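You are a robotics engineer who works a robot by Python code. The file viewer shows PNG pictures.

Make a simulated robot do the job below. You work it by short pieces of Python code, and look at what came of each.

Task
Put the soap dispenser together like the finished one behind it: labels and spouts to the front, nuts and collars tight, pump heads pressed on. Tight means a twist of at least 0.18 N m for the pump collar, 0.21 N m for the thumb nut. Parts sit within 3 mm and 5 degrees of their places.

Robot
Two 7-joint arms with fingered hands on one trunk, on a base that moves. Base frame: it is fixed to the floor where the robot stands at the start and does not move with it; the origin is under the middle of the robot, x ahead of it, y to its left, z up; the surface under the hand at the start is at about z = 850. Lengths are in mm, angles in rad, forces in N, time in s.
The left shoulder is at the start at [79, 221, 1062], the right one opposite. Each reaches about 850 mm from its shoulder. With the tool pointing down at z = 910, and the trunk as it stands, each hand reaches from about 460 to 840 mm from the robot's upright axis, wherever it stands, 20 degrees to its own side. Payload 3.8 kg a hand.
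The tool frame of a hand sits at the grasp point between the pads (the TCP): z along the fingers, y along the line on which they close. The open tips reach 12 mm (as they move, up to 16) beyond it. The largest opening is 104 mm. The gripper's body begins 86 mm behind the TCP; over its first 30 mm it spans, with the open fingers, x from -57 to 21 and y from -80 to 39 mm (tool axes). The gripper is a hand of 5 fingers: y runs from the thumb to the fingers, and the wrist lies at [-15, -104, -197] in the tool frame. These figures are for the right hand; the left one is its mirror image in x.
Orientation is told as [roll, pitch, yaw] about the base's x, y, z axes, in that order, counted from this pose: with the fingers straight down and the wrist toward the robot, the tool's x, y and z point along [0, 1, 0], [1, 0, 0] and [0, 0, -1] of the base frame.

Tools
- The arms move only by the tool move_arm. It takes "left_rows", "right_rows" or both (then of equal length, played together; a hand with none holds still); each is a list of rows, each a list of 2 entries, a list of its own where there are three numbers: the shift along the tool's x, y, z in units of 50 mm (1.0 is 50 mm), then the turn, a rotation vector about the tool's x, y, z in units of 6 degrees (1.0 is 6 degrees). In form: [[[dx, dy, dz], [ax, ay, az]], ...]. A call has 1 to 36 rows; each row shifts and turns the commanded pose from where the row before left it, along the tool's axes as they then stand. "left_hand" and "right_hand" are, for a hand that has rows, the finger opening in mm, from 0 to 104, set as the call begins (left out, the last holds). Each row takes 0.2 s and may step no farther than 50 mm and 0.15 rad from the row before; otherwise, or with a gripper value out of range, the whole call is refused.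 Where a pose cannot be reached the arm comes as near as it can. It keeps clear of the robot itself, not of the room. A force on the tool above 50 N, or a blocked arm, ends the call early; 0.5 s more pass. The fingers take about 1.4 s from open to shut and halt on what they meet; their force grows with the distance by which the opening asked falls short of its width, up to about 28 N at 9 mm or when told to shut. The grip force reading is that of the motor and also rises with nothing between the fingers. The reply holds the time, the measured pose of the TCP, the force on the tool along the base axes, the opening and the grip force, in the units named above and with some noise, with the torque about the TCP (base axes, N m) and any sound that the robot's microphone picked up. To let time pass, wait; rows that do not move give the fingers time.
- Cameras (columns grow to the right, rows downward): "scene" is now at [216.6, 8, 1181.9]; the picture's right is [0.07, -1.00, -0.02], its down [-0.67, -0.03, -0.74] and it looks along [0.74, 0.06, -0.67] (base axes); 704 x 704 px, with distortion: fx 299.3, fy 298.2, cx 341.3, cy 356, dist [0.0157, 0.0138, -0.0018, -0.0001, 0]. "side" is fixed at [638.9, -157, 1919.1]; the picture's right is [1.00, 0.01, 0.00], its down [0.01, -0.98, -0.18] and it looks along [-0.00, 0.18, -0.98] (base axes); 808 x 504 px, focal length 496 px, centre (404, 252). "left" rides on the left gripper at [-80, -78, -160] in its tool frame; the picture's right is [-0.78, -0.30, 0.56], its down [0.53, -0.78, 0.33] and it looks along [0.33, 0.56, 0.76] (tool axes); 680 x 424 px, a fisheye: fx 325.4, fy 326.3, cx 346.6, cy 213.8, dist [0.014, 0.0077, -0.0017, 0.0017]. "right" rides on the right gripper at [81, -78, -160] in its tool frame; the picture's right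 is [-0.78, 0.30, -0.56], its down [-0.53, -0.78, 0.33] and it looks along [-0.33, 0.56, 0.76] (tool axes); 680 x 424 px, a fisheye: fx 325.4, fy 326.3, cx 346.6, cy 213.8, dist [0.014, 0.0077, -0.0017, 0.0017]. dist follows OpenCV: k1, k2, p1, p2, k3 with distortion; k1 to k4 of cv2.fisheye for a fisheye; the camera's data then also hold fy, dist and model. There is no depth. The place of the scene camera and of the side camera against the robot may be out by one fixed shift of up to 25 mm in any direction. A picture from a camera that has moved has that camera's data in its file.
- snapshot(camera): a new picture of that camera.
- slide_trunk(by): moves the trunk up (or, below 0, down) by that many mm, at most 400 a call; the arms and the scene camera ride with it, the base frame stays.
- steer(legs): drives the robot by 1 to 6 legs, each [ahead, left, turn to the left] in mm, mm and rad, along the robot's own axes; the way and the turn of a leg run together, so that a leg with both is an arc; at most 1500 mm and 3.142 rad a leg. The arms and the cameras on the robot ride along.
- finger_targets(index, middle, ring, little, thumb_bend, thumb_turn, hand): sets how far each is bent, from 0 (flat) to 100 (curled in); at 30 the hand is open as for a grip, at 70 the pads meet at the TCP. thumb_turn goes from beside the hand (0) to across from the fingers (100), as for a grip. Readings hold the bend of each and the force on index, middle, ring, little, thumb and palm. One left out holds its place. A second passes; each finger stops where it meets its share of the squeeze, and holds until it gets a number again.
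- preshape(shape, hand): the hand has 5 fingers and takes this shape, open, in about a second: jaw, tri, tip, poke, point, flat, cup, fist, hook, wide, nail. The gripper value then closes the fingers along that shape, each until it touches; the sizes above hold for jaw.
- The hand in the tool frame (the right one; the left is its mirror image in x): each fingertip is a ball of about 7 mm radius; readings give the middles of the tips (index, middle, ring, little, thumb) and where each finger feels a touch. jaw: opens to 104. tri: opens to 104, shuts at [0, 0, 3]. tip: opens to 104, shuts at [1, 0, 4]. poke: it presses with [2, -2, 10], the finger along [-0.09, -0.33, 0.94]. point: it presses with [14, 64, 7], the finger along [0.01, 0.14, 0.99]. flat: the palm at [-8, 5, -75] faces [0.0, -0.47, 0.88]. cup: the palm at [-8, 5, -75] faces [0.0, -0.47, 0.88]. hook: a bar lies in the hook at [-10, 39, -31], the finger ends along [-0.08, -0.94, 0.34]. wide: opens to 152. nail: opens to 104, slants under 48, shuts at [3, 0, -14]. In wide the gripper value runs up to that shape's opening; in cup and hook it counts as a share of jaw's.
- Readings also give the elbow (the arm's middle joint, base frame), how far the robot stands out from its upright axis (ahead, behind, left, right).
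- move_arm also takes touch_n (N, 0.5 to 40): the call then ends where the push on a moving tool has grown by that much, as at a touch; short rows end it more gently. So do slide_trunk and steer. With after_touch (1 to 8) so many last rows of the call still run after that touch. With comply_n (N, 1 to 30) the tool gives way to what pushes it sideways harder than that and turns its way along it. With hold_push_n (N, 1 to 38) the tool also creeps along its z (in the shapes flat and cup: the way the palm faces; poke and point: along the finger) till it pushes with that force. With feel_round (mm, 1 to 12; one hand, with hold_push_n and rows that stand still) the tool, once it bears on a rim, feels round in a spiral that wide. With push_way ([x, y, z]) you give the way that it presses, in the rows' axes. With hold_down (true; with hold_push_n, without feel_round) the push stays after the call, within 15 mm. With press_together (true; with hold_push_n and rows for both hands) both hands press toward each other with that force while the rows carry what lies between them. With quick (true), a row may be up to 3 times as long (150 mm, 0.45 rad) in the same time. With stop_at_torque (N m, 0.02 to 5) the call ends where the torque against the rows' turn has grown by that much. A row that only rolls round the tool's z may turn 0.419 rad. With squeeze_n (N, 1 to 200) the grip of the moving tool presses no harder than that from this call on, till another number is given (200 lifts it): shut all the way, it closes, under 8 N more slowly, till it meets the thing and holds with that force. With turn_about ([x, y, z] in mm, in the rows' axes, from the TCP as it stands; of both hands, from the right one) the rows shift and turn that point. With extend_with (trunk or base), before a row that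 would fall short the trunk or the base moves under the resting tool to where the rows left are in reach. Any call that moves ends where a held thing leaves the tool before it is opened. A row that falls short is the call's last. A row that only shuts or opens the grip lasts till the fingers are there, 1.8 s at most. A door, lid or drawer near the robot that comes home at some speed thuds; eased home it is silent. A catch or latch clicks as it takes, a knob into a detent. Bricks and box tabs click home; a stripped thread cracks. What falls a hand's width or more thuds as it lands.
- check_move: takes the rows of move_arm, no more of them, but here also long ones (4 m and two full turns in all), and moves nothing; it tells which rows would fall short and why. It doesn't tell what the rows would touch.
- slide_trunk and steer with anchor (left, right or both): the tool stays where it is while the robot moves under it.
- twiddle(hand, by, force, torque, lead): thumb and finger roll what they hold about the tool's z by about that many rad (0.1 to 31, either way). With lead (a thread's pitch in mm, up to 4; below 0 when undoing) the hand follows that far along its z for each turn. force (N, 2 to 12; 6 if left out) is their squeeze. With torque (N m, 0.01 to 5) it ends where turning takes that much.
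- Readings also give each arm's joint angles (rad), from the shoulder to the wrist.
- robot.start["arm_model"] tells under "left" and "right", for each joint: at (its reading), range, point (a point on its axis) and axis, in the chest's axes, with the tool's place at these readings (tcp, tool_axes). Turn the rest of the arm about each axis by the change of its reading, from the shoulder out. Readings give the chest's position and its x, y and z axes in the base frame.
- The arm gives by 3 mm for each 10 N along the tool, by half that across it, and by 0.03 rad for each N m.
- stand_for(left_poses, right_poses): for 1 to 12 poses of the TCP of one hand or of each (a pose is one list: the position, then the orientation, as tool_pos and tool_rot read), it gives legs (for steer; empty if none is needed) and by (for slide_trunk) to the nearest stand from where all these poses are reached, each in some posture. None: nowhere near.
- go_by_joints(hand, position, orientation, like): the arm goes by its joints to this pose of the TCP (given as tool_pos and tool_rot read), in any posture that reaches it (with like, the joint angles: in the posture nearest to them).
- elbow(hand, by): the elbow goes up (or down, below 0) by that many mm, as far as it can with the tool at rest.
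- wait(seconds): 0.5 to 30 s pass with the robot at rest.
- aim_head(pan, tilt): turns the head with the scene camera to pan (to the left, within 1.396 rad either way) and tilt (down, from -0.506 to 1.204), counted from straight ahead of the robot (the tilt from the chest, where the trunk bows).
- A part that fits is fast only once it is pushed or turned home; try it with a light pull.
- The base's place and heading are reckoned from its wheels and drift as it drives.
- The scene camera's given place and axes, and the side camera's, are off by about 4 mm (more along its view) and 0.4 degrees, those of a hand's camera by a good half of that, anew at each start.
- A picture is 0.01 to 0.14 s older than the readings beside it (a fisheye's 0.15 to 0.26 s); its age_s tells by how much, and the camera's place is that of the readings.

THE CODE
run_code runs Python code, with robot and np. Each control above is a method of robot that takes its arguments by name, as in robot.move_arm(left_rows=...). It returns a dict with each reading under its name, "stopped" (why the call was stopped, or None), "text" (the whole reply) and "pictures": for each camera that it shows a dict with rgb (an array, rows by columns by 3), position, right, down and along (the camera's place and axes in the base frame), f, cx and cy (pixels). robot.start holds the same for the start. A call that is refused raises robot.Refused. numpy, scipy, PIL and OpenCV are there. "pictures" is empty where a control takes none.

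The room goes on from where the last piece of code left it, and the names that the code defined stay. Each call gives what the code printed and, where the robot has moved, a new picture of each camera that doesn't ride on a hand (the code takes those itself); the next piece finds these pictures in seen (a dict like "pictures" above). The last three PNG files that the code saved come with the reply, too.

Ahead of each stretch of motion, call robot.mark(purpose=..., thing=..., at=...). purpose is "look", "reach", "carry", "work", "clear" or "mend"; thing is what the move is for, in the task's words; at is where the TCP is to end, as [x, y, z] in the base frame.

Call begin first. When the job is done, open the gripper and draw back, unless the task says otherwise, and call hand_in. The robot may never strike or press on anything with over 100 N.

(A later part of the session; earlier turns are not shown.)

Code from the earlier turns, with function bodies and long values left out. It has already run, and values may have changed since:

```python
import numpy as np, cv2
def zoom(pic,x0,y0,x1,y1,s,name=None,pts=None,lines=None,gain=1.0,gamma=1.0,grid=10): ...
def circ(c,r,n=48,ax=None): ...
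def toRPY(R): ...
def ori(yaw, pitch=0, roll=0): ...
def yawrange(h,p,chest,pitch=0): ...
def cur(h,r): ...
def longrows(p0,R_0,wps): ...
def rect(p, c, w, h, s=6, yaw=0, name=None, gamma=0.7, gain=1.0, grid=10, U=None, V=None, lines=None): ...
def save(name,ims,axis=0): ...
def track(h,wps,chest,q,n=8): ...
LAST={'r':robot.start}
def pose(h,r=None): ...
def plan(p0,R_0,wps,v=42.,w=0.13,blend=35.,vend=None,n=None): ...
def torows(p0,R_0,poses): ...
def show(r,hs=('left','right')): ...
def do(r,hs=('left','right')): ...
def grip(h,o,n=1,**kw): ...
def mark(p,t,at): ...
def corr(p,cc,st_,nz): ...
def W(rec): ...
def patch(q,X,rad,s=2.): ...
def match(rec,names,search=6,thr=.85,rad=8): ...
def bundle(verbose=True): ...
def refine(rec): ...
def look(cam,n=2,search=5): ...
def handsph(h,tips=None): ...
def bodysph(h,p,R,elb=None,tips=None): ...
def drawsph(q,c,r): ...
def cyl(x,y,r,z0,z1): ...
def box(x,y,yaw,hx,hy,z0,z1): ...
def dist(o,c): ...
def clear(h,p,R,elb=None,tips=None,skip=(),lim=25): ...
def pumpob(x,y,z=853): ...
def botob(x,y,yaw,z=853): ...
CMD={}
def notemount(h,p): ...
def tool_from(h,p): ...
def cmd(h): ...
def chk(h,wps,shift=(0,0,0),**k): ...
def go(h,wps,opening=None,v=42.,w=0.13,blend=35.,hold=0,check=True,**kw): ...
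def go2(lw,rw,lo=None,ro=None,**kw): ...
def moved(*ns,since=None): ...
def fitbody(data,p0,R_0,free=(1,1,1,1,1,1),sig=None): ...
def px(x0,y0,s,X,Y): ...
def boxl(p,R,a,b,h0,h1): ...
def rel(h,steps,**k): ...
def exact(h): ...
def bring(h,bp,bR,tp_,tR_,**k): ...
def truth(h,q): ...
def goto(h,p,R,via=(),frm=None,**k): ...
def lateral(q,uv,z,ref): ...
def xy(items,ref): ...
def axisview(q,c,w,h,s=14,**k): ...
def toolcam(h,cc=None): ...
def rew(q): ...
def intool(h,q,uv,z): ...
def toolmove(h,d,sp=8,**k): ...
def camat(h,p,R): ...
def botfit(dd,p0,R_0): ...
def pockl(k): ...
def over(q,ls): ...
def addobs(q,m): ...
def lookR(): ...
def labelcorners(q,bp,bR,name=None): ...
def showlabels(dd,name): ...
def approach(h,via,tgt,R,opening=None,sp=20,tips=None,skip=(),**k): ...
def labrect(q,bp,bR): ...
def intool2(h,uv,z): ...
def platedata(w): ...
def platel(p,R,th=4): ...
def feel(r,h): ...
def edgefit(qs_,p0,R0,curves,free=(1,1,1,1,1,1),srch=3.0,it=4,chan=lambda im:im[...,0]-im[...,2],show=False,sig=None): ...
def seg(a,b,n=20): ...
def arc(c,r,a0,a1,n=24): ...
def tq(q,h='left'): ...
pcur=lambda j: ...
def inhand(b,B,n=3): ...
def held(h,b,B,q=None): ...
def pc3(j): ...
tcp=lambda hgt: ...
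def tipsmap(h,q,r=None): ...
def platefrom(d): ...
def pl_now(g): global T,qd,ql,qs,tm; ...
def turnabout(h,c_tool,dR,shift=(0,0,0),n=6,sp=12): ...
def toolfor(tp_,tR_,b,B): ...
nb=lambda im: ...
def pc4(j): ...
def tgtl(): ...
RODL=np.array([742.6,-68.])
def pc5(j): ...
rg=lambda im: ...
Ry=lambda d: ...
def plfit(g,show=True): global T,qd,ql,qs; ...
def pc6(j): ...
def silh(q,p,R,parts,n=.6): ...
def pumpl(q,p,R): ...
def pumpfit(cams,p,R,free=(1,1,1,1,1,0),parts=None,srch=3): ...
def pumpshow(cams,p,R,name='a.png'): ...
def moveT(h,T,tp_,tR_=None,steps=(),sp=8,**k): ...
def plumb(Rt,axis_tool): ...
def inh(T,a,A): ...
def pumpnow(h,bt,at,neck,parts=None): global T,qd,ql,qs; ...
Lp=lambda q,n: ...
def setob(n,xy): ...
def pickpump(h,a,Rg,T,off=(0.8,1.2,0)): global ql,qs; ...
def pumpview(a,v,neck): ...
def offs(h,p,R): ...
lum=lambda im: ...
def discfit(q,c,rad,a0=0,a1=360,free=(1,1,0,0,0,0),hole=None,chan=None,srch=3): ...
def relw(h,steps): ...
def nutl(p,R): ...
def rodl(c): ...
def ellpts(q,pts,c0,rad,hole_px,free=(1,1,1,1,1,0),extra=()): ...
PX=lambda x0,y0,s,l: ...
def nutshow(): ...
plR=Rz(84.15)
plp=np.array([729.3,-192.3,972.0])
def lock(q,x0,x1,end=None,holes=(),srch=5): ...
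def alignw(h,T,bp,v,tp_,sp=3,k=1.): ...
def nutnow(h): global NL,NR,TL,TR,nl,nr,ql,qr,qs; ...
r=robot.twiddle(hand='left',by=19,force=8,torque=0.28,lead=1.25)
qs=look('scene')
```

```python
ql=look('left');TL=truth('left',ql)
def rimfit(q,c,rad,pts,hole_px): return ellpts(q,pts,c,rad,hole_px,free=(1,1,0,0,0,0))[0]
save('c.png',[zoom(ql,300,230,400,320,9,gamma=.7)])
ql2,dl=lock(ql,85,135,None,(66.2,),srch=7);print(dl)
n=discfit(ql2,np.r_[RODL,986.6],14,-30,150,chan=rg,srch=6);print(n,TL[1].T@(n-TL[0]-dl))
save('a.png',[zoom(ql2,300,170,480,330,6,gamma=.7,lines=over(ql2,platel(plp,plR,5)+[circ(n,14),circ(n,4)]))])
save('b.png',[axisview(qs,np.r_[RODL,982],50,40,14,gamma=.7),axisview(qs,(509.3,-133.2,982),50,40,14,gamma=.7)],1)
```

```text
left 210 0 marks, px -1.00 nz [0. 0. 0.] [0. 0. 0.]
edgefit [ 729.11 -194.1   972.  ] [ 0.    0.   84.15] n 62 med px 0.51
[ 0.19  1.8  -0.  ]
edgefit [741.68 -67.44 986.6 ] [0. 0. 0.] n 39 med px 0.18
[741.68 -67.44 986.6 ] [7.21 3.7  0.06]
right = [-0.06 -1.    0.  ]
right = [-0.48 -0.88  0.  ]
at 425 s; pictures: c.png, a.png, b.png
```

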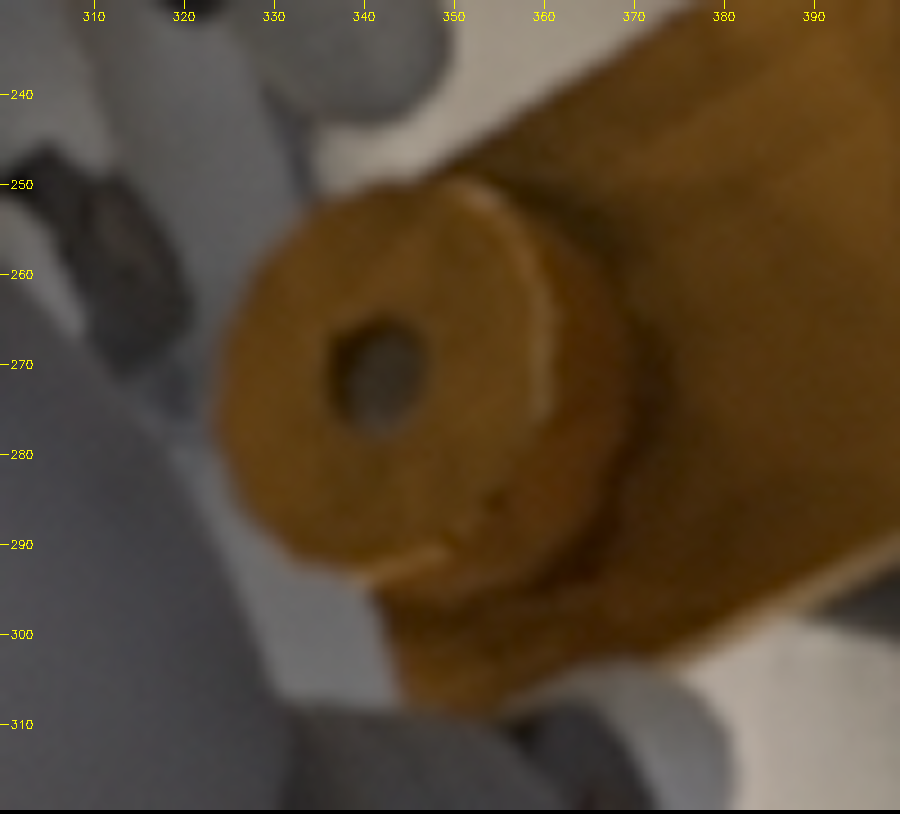

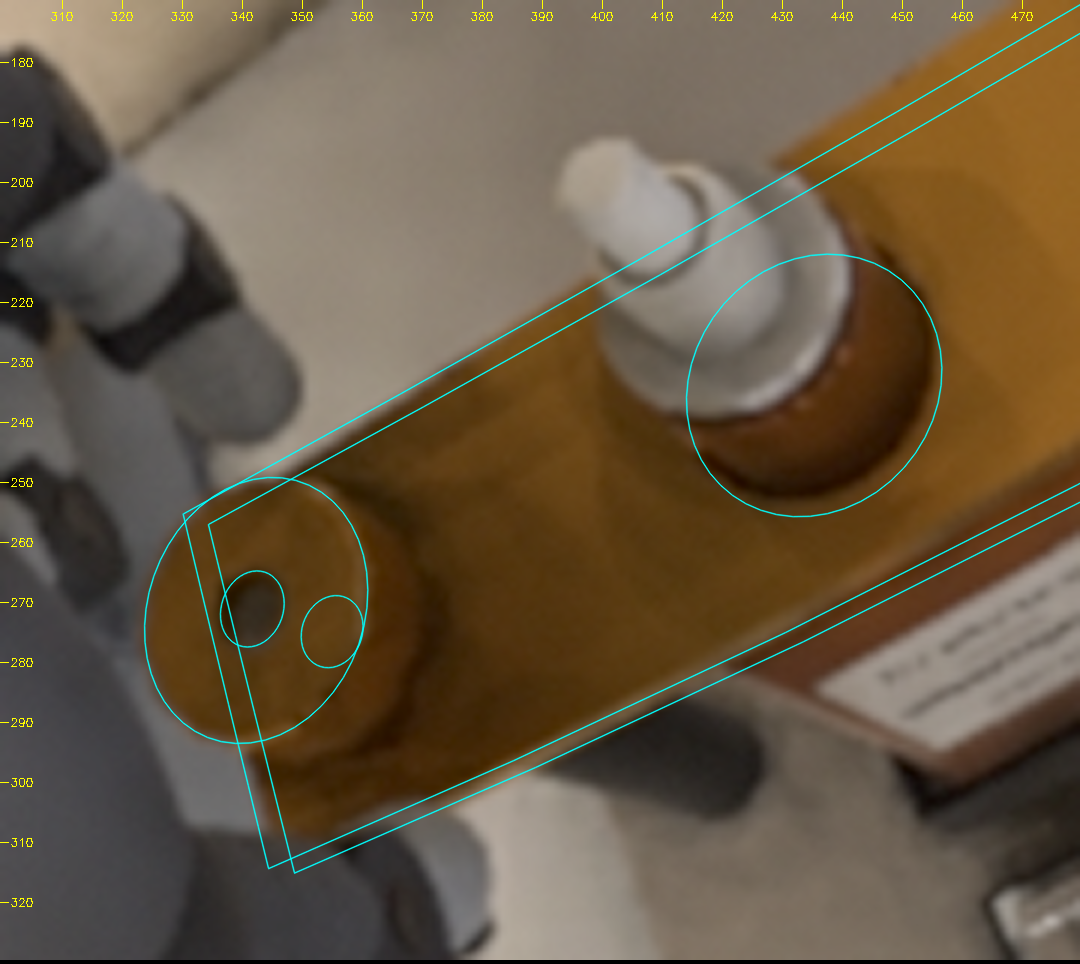

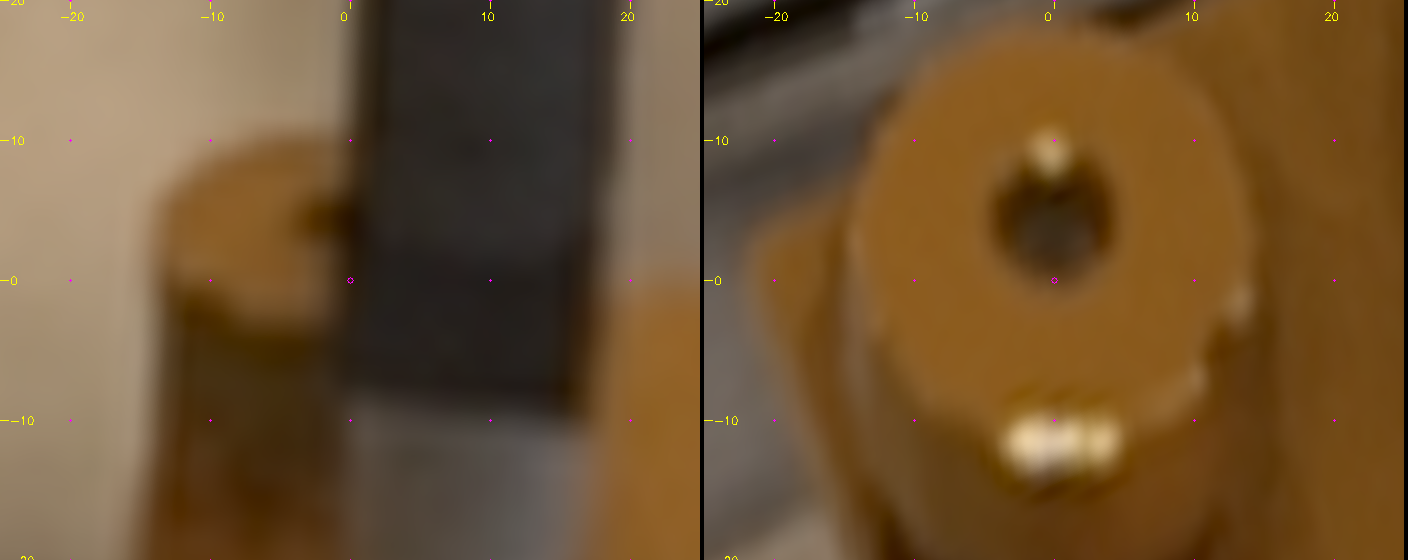

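```python
import inspect
import dis
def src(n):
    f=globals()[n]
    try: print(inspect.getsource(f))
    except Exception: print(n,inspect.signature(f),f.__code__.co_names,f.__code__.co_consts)
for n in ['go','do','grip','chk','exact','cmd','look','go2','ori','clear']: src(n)
print(LAST['r']['text'])
qs=look('scene');qd=look('side');ql=look('left');qr=look('right')
from PIL import Image
Image.fromarray(qs['rgb']).resize((1408,1408),Image.LANCZOS).save('s.png')
save('h.png',[Image.fromarray(ql['rgb']).resize((1360,848),Image.LANCZOS),Image.fromarray(qr['rgb']).resize((1360,848),Image.LANCZOS)]) if False else None
Image.fromarray(np.vstack([ql['rgb'],qr['rgb']])).resize((1360,1696),Image.LANCZOS).save('h.png')
Image.fromarray(qd['rgb']).resize((1616,1008),Image.LANCZOS).save('d.png')
```

```text
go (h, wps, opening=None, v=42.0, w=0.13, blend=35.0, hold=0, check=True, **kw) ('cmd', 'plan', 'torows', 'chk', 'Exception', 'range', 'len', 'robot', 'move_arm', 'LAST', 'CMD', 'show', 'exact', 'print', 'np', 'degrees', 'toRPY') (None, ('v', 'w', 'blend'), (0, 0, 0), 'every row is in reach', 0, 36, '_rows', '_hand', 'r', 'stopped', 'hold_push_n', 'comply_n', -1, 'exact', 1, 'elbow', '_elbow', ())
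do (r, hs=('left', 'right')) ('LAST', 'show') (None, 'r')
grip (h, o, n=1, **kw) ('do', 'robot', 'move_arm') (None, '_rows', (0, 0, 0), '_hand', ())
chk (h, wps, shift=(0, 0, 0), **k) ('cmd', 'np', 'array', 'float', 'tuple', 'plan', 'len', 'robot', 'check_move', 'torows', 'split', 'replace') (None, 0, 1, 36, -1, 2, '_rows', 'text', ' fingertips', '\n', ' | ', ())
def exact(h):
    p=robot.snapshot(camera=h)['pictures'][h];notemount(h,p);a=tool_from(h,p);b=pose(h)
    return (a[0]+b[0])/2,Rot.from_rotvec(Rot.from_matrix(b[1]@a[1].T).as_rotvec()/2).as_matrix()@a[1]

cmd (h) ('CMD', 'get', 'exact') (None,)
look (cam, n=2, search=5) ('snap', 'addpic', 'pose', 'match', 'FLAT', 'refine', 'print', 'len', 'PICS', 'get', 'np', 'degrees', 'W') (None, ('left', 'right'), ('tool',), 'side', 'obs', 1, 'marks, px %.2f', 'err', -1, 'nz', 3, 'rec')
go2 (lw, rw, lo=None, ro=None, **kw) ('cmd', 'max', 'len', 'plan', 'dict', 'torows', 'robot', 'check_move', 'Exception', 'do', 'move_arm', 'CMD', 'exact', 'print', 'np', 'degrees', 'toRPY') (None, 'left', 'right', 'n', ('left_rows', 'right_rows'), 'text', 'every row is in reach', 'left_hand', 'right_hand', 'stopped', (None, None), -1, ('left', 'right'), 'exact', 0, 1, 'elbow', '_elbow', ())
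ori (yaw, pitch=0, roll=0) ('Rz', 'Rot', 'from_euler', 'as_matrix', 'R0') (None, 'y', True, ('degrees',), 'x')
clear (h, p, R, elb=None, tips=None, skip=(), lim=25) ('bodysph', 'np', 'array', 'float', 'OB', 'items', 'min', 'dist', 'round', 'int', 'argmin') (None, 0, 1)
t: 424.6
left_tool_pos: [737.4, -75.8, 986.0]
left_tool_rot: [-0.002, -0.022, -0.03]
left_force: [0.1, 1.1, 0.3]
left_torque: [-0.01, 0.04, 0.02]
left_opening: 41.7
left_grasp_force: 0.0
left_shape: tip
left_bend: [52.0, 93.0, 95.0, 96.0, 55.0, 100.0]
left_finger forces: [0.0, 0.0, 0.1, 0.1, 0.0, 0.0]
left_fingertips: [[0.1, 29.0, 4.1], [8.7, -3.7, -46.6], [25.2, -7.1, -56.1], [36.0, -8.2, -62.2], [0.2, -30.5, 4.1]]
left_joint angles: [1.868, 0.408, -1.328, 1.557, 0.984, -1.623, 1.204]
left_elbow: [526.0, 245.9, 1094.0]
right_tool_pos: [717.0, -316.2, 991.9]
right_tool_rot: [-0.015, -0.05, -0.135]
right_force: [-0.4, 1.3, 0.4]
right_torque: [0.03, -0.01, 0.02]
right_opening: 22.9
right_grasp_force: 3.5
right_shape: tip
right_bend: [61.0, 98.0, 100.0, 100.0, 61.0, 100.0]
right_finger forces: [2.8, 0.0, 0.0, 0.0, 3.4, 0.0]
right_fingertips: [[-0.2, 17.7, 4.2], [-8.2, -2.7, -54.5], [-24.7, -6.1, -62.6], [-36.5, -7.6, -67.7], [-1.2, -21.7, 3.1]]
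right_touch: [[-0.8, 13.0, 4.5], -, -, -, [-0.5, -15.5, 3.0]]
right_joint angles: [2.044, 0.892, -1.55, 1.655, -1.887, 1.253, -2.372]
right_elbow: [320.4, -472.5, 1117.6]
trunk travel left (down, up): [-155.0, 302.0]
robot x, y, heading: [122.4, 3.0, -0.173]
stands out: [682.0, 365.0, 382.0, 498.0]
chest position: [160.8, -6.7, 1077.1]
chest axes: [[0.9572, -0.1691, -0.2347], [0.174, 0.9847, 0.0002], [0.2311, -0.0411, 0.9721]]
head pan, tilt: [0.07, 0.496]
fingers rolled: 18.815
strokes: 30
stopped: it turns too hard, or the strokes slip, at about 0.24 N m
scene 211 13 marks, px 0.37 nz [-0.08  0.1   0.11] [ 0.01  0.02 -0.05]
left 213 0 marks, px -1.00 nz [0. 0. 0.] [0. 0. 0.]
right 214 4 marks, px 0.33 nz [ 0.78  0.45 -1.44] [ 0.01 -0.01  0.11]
at 425 s; pictures: s.png, h.png, d.png
```

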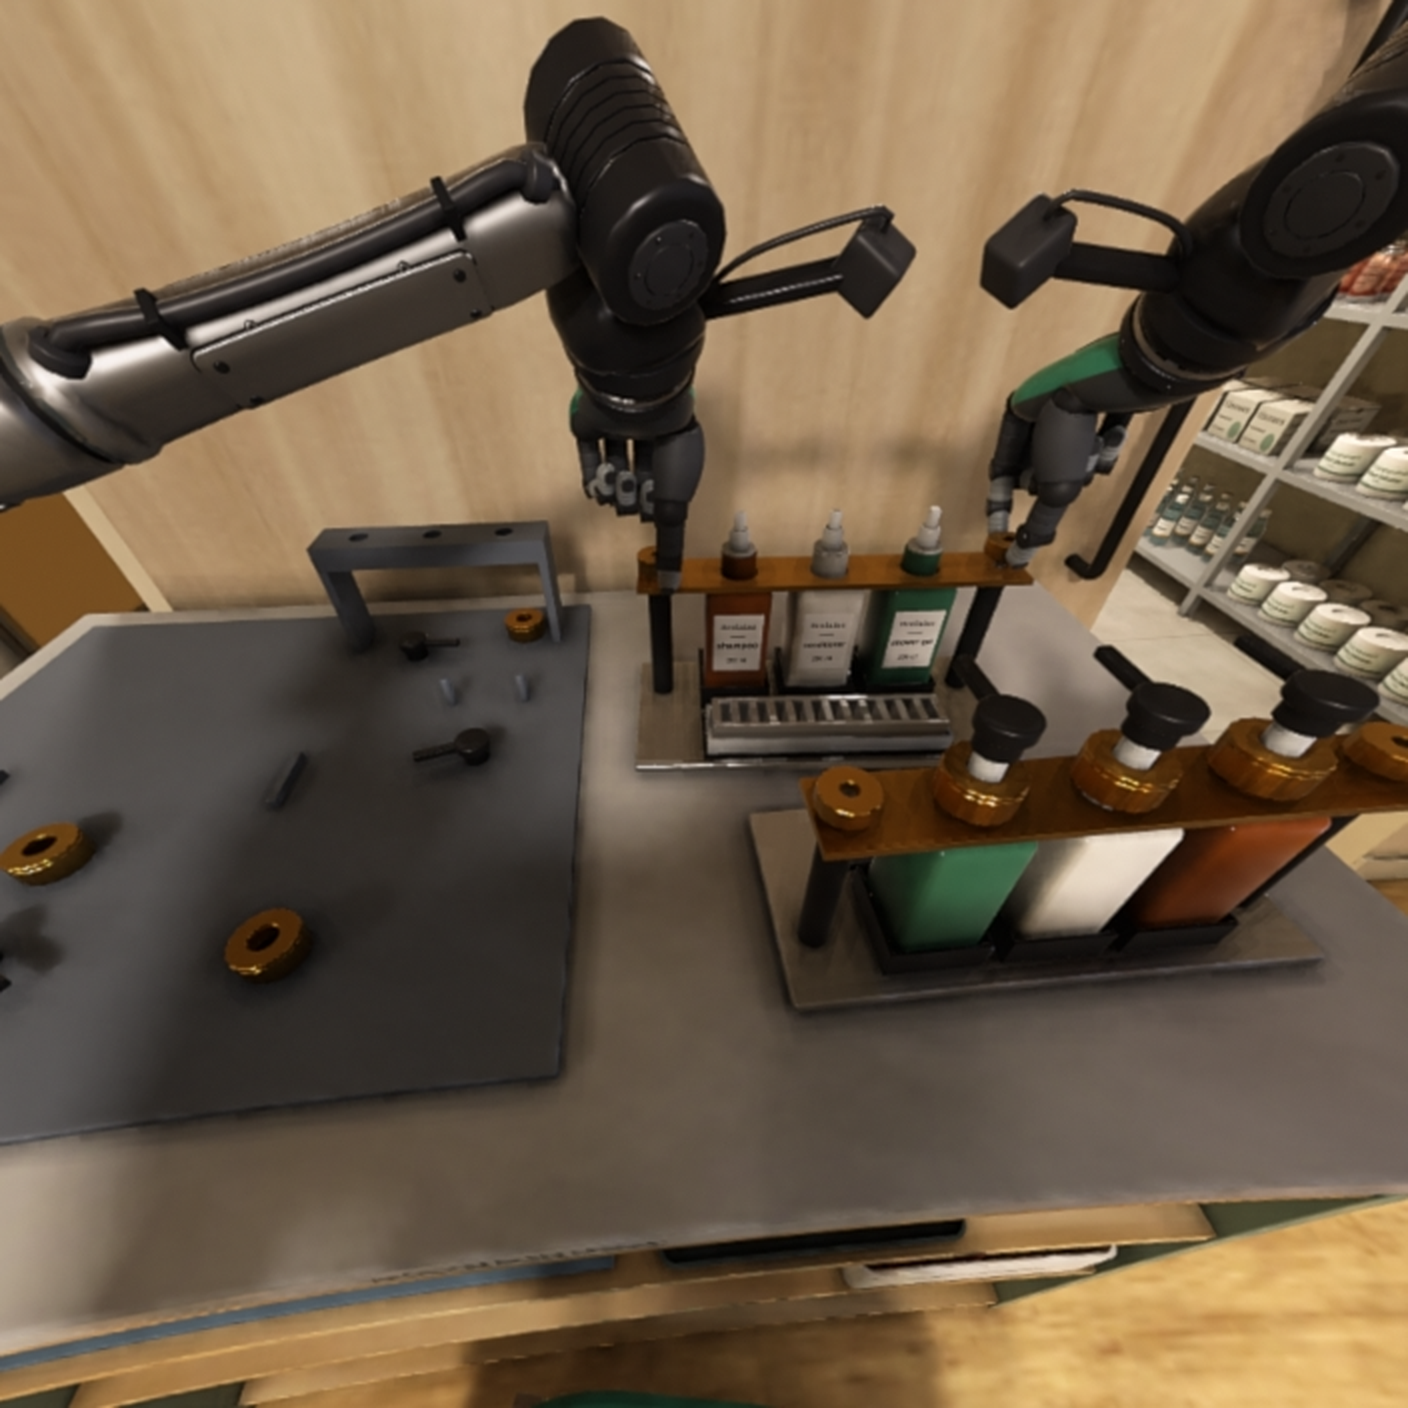

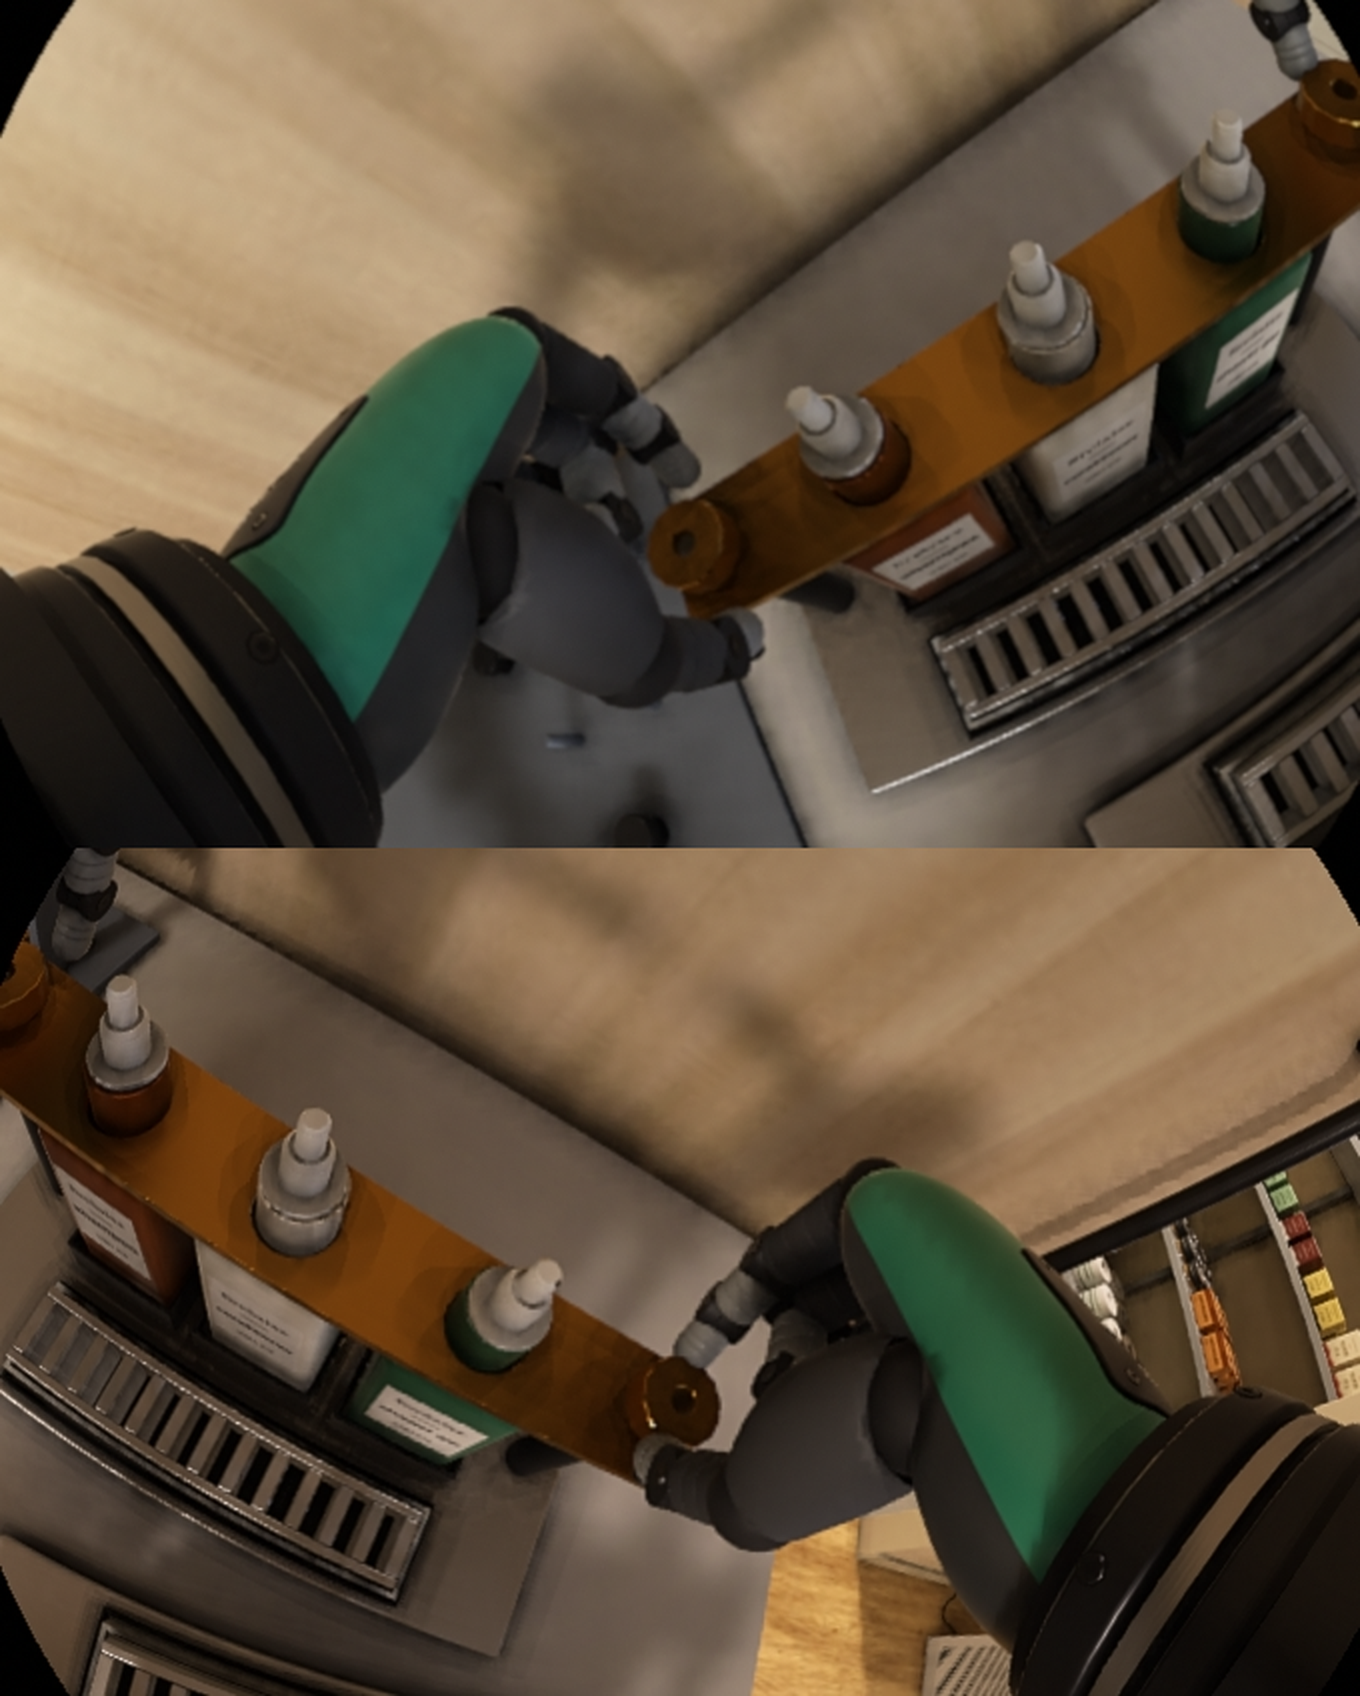

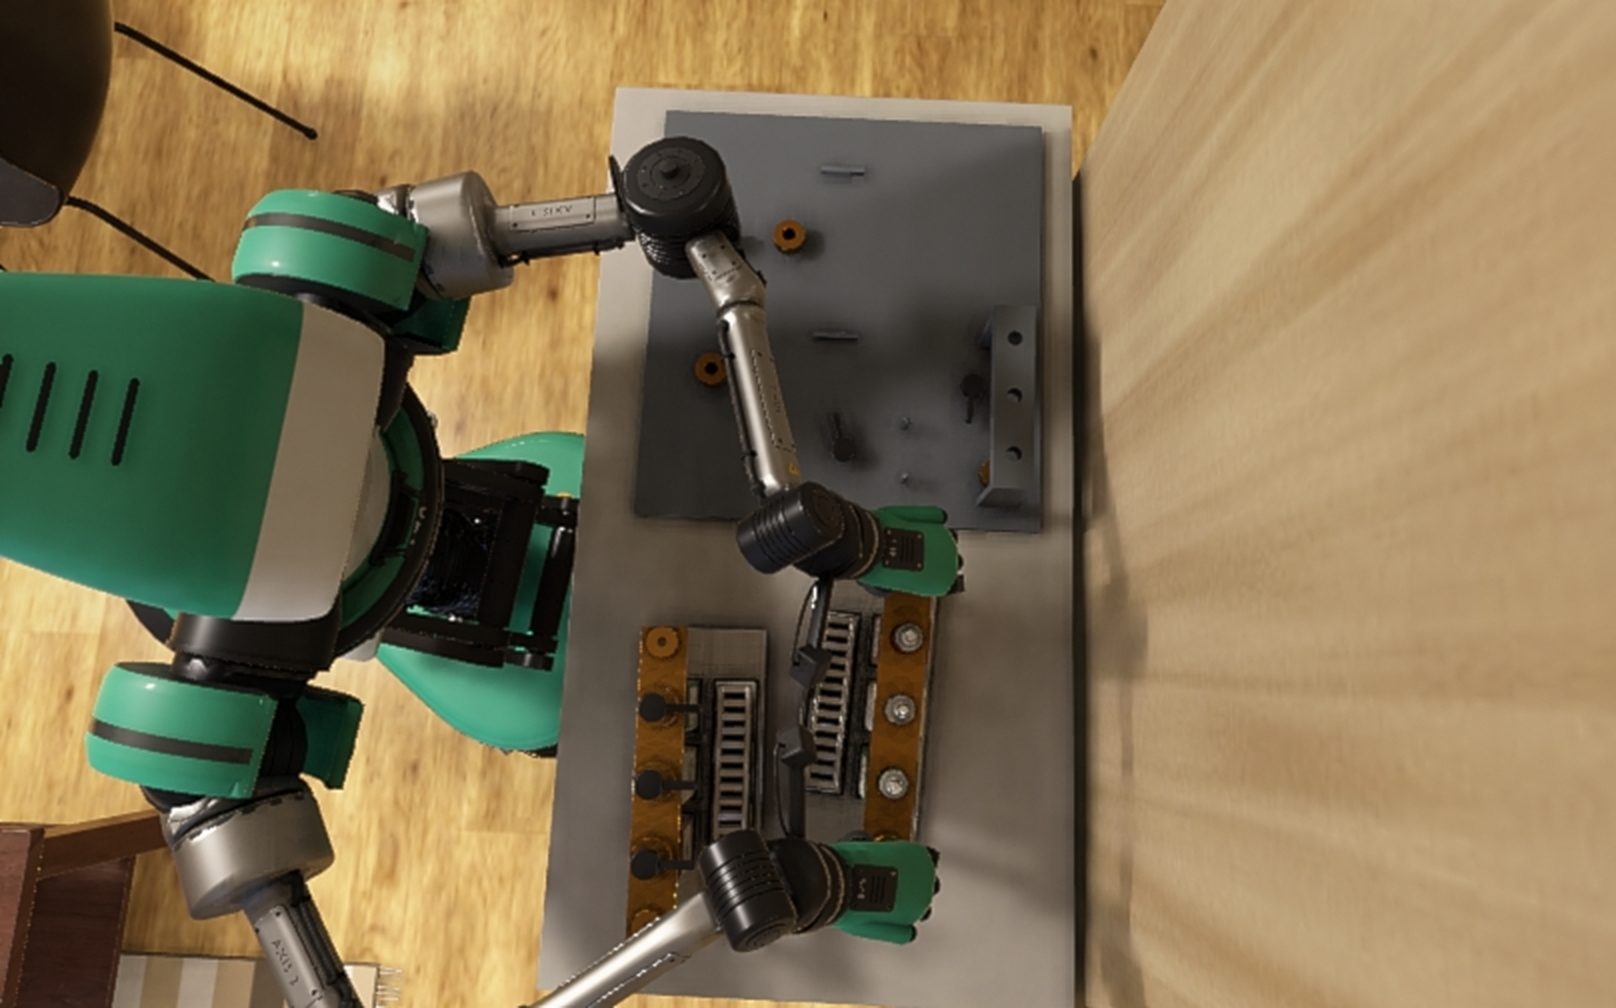

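```python
p,R=exact('left');print(p,np.degrees(toRPY(R)))
c=p+R@np.array([7.2,3.7,0]);print(c)
CMD['left']=None
mark('work','thumb nut',[c[0],c[1],985.5])
r=go('left',[(np.array([c[0]+0.3,c[1]+0.3,985.7]),R,8)],opening=36)
q=look('left');
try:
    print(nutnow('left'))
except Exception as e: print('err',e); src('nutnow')
save('a.png',[zoom(q,290,200,410,340,7)])
```

```text
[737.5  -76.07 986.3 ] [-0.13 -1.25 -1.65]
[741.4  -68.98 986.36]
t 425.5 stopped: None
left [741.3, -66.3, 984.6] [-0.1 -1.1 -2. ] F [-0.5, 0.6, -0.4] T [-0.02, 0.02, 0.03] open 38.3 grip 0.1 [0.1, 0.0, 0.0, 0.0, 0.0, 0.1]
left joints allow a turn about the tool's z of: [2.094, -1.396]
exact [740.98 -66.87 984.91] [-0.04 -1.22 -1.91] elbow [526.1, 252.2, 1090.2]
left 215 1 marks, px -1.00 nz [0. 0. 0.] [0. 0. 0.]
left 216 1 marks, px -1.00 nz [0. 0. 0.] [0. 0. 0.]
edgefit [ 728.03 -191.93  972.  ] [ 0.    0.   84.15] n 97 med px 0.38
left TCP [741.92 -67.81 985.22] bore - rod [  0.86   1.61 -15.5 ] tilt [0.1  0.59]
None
at 426 s; pictures: scene, side, a.png
```

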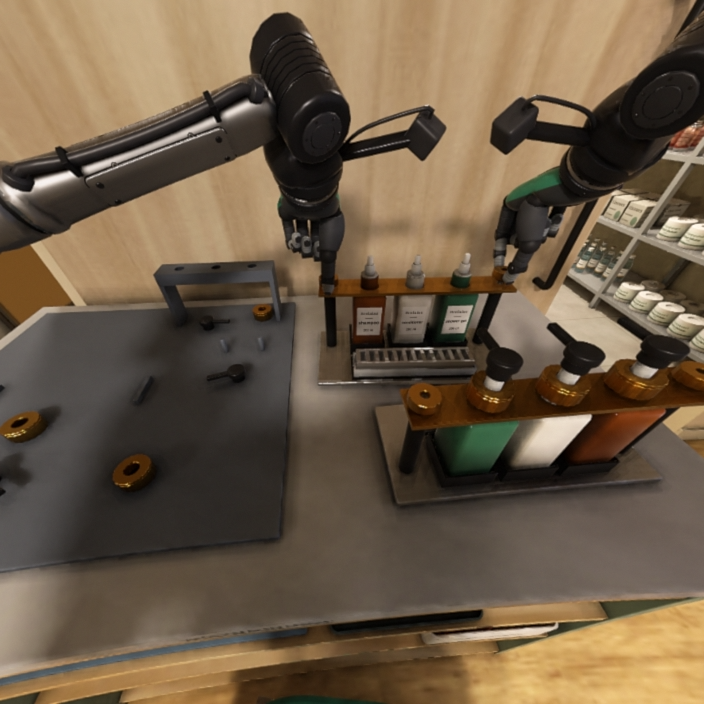

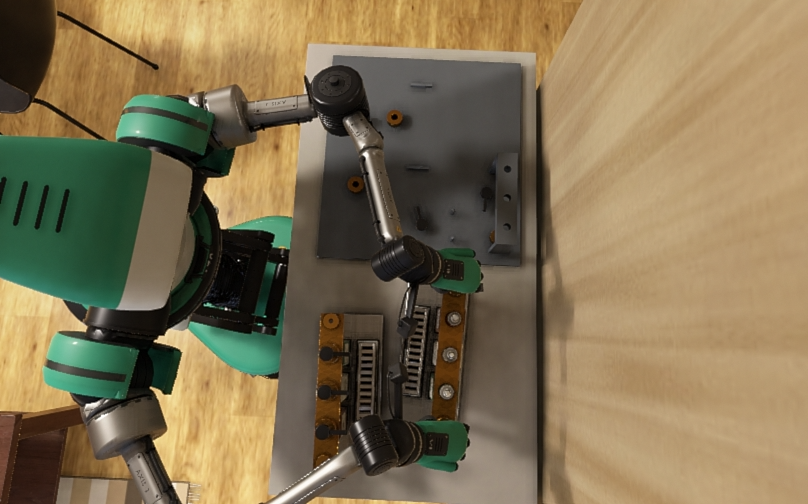

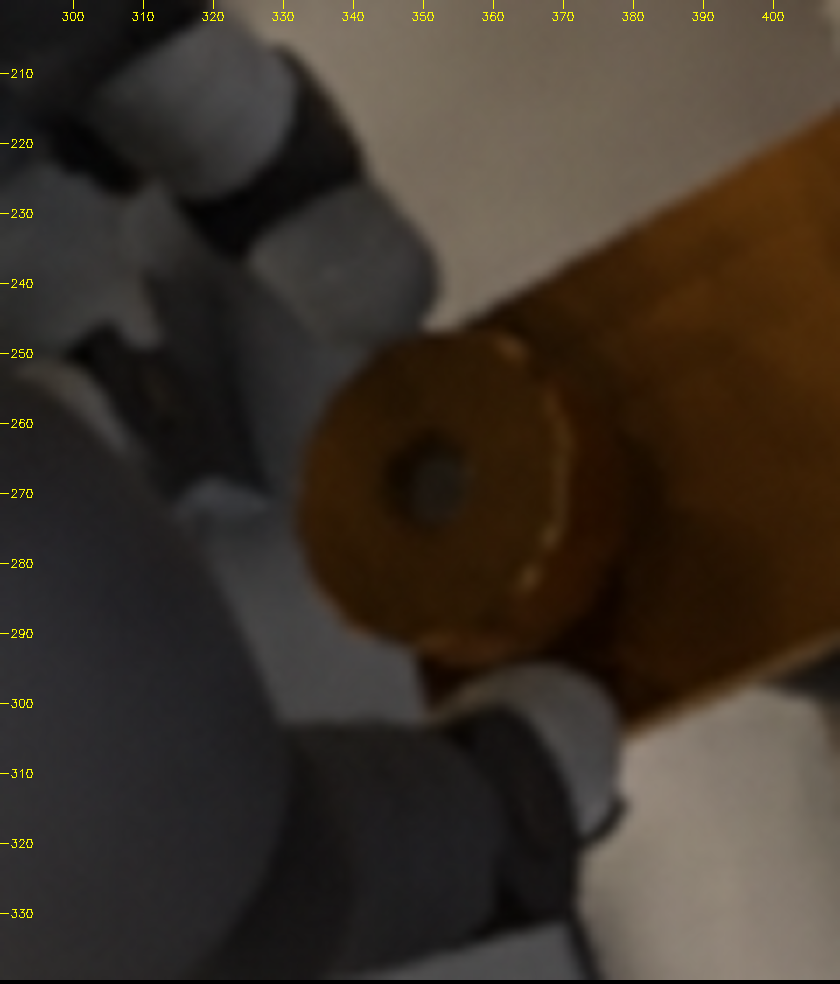

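```python
r=grip('left',0,n=1,squeeze_n=18);feel(r,'left')
r0=robot.move_arm(left_rows=[[[0,0,0],[0,0,0]]]*2);do(r0,('left',))
T0=np.array(r0['left_torque'])
rows=[[[0,0,0],[0,0,0.25]]]*14+[[[0,0,0],[0,0,0]]]*2
r=robot.move_arm(left_rows=rows,stop_at_torque=0.27);do(r,('left',));feel(r,'left');CMD['left']=None
print(r['text'][-400:])
```

```text
t 427.0 stopped: None
left [740.9, -65.7, 985.1] [ 0.1 -1.1 -1.8] F [0.4, 2.3, -0.3] T [0.04, -0.01, 0.11] open 23.2 grip 18.0 [15.8, 0.0, 0.0, 0.0, 15.7, 0.1]
left joints allow a turn about the tool's z of: [2.094, -1.396]
[-1.3, 17.7, 3.8] [8.5, -4.1, -51.8] [-0.8, -18.2, 3.5] ['left_touch: [[-3.0, 14.2, 3.7], -, -, -, [-0.2, -12.5, 2.6]]']
t 427.7 stopped: None
left [740.9, -65.6, 985.1] [ 0.1 -1.1 -1.7] F [-0.8, 3.4, 0.0] T [0.0, 0.0, 0.13] open 23.1 grip 17.9 [16.0, 0.0, 0.1, 0.0, 15.7, 0.1]
left joints allow a turn about the tool's z of: [2.094, -1.396]
t 432.2 stopped: None
left [743.5, -62.8, 983.4] [  0.7  -0.9 -22.2] F [6.5, 8.8, 0.4] T [0.02, -0.02, 0.3] open 23.7 grip 17.7 [19.9, 0.0, 0.1, 0.0, 11.8, 0.0]
left joints allow a turn about the tool's z of: [1.745, -1.92]
[-5.0, 16.9, 4.6] [9.4, -2.8, -59.4] [3.1, -15.7, 2.1] ['left_touch: [[-5.6, 14.5, 4.0], -, -, -, [1.8, -10.9, 1.7]]']
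 -2.374]
right_elbow: [321.1, -471.6, 1116.4]
left joints allow a turn about the tool's z of: [1.745, -1.92]
trunk travel left (down, up): [-155.0, 302.0]
robot x, y, heading: [122.4, 3.0, -0.173]
stands out: [682.0, 365.0, 417.0, 496.0]
chest position: [161.9, -5.6, 1076.5]
chest axes: [[0.9565, -0.1689, -0.2377], [0.1736, 0.9848, -0.0013], [0.2343, -0.0401, 0.9713]]
head pan, tilt: [0.07, 0.496]
at 432 s; pictures: scene, side
```

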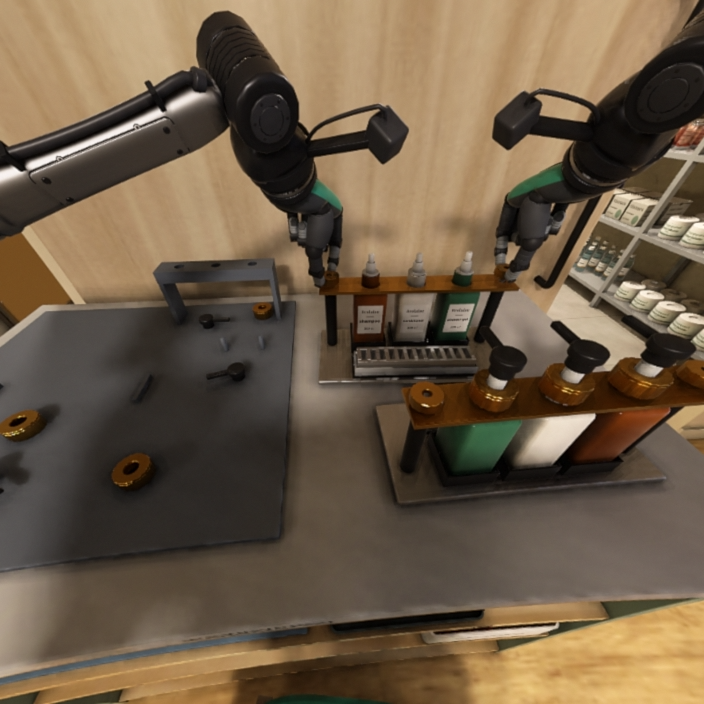

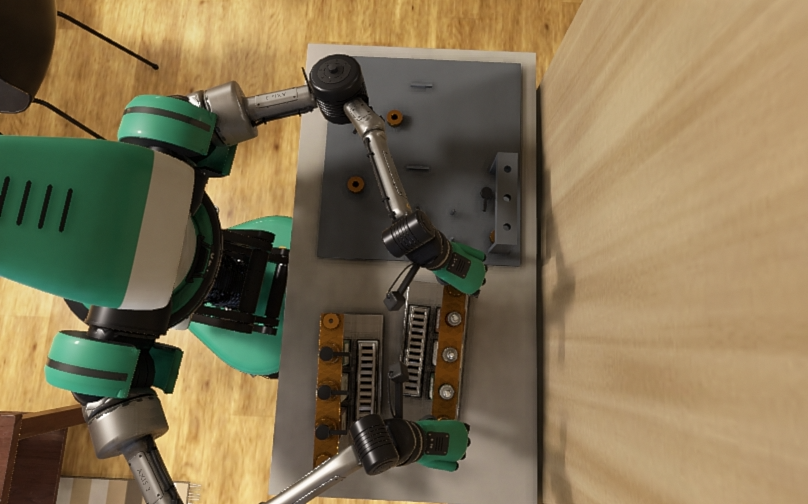

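```python
def axT(r,h,c_tool=None,bias=0.0):
    p=np.array(r[h+'_tool_pos']);R=pose(h)[1]
    tp=np.array(r[h+'_fingertips']);c=(tp[0]+tp[4])/2 if c_tool is None else np.array(c_tool,float)
    d=R@c/1000;F=np.array(r[h+'_force']);T=np.array(r[h+'_torque'])
    return round(float((T-np.cross(d,F))[2]-bias),3)
rows=[[[0.008,0.004,0],[0,0,0.25]]]*3+[[[0,0,0],[0,0,0]]]*3
r=robot.move_arm(left_rows=rows,stop_at_torque=0.08);do(r,('left',));feel(r,'left');CMD['left']=None
print(axT(r,'left',bias=0.025))
```

```text
t 433.5 stopped: None
left [744.6, -63.2, 984.7] [  0.5  -1.  -26.8] F [3.8, 5.4, -0.7] T [0.0, -0.01, 0.08] open 21.7 grip 17.9 [15.3, 0.1, 0.1, 0.0, 14.3, 0.0]
left joints allow a turn about the tool's z of: [1.745, -1.92]
[0.2, 16.9, 3.0] [9.4, -2.8, -59.4] [2.1, -15.6, 1.3] ['left_touch: [[-1.6, 13.2, 2.8], -, -, -, [1.4, -12.4, 1.7]]']
0.052
at 434 s; pictures: scene, side
```

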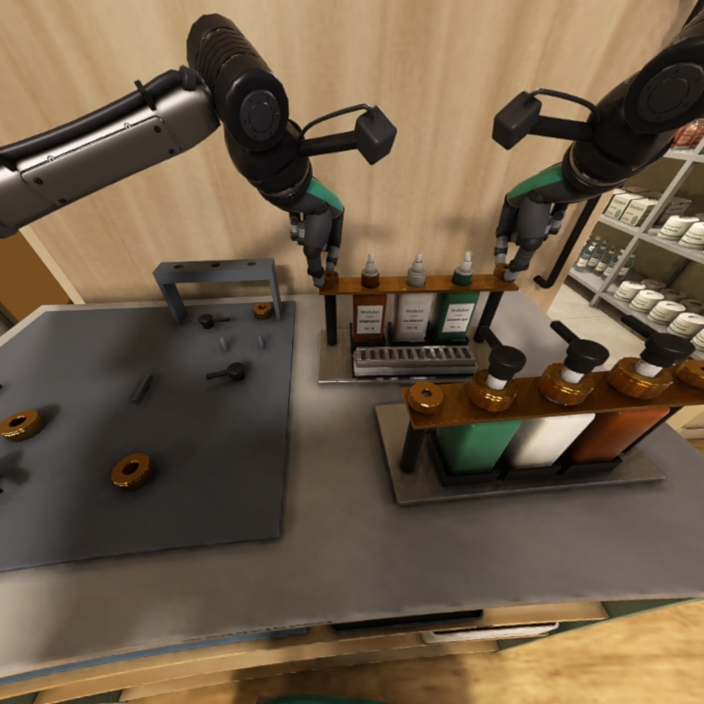

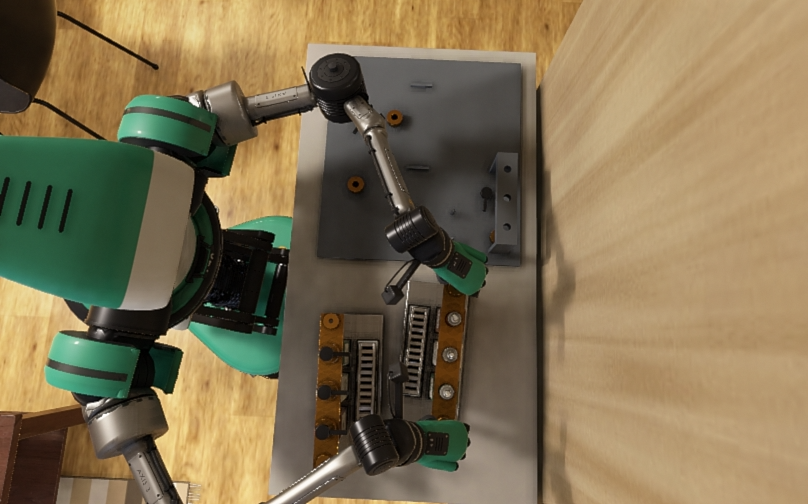

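```python
print(r['text'])
print([k for k in r.keys()])
q=look('left')
save('a.png',[zoom(q,290,200,410,340,7,gain=1.6)])
```

```text
t: 433.5
left_tool_pos: [744.6, -63.2, 984.7]
left_tool_rot: [0.009, -0.018, -0.467]
left_force: [3.8, 5.4, -0.7]
left_mean force: [2.98, 5.74, -0.27]
left_torque: [0.0, -0.01, 0.08]
left_opening: 21.7
left_grasp_force: 17.9
left_shape: tip
left_bend: [63.0, 100.0, 100.0, 100.0, 62.0, 100.0]
left_finger forces: [15.3, 0.1, 0.1, 0.0, 14.3, 0.0]
left_fingertips: [[0.2, 16.9, 3.0], [9.4, -2.8, -59.4], [24.6, -3.9, -65.4], [37.1, -5.7, -70.9], [2.1, -15.6, 1.3]]
left_touch: [[-1.6, 13.2, 2.8], -, -, -, [1.4, -12.4, 1.7]]
left_joint angles: [1.827, 0.536, -1.269, 1.588, 1.136, -1.395, 0.73]
left_elbow: [519.4, 282.2, 1080.0]
right_tool_pos: [716.7, -315.9, 992.3]
right_tool_rot: [-0.015, -0.05, -0.135]
right_force: [-1.1, -1.0, 0.3]
right_mean force: [-1.43, -1.11, -0.01]
right_torque: [0.05, -0.02, 0.0]
right_opening: 23.3
right_grasp_force: 3.0
right_shape: tip
right_bend: [61.0, 98.0, 99.0, 100.0, 60.0, 100.0]
right_finger forces: [2.3, 0.0, 0.0, 0.0, 3.7, 0.0]
right_fingertips: [[-0.2, 17.7, 4.2], [-8.9, -3.3, -54.2], [-24.8, -5.8, -61.6], [-36.4, -7.3, -68.5], [0.3, -20.9, 2.7]]
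right_touch: [[-1.0, 11.5, 4.5], -, -, -, [1.0, -15.1, 3.0]]
right_joint angles: [2.049, 0.894, -1.548, 1.656, -1.883, 1.258, -2.374]
right_elbow: [321.1, -471.6, 1116.4]
left joints allow a turn about the tool's z of: [1.745, -1.92]
trunk travel left (down, up): [-155.0, 302.0]
robot x, y, heading: [122.4, 3.0, -0.173]
stands out: [682.0, 365.0, 421.0, 497.0]
chest position: [162.5, -5.4, 1075.5]
chest axes: [[0.9565, -0.1692, -0.2377], [0.174, 0.9847, -0.0008], [0.2342, -0.0406, 0.9713]]
head pan, tilt: [0.07, 0.496]
['stopped', 'text', 't', 'left_tool_pos', 'left_tool_rot', 'left_force', 'left_mean force', 'left_torque', 'left_opening', 'left_grasp_force', 'left_shape', 'left_bend', 'left_finger forces', 'left_fingertips', 'left_touch', 'left_joint angles', 'left_elbow', 'right_tool_pos', 'right_tool_rot', 'right_force', 'right_mean force', 'right_torque', 'right_opening', 'right_grasp_force', 'right_shape', 'right_bend', 'right_finger forces', 'right_fingertips', 'right_touch', 'right_joint angles', 'right_elbow', "left joints allow a turn about the tool's z of", 'trunk travel left (down, up)', 'robot x, y, heading', 'stands out', 'chest position', 'chest axes', 'head pan, tilt', 'pictures']
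left 217 3 marks, px 1.69 nz [-0.12  0.25  0.63] [ 0.01  0.   -0.01]
at 434 s; pictures: a.png
```

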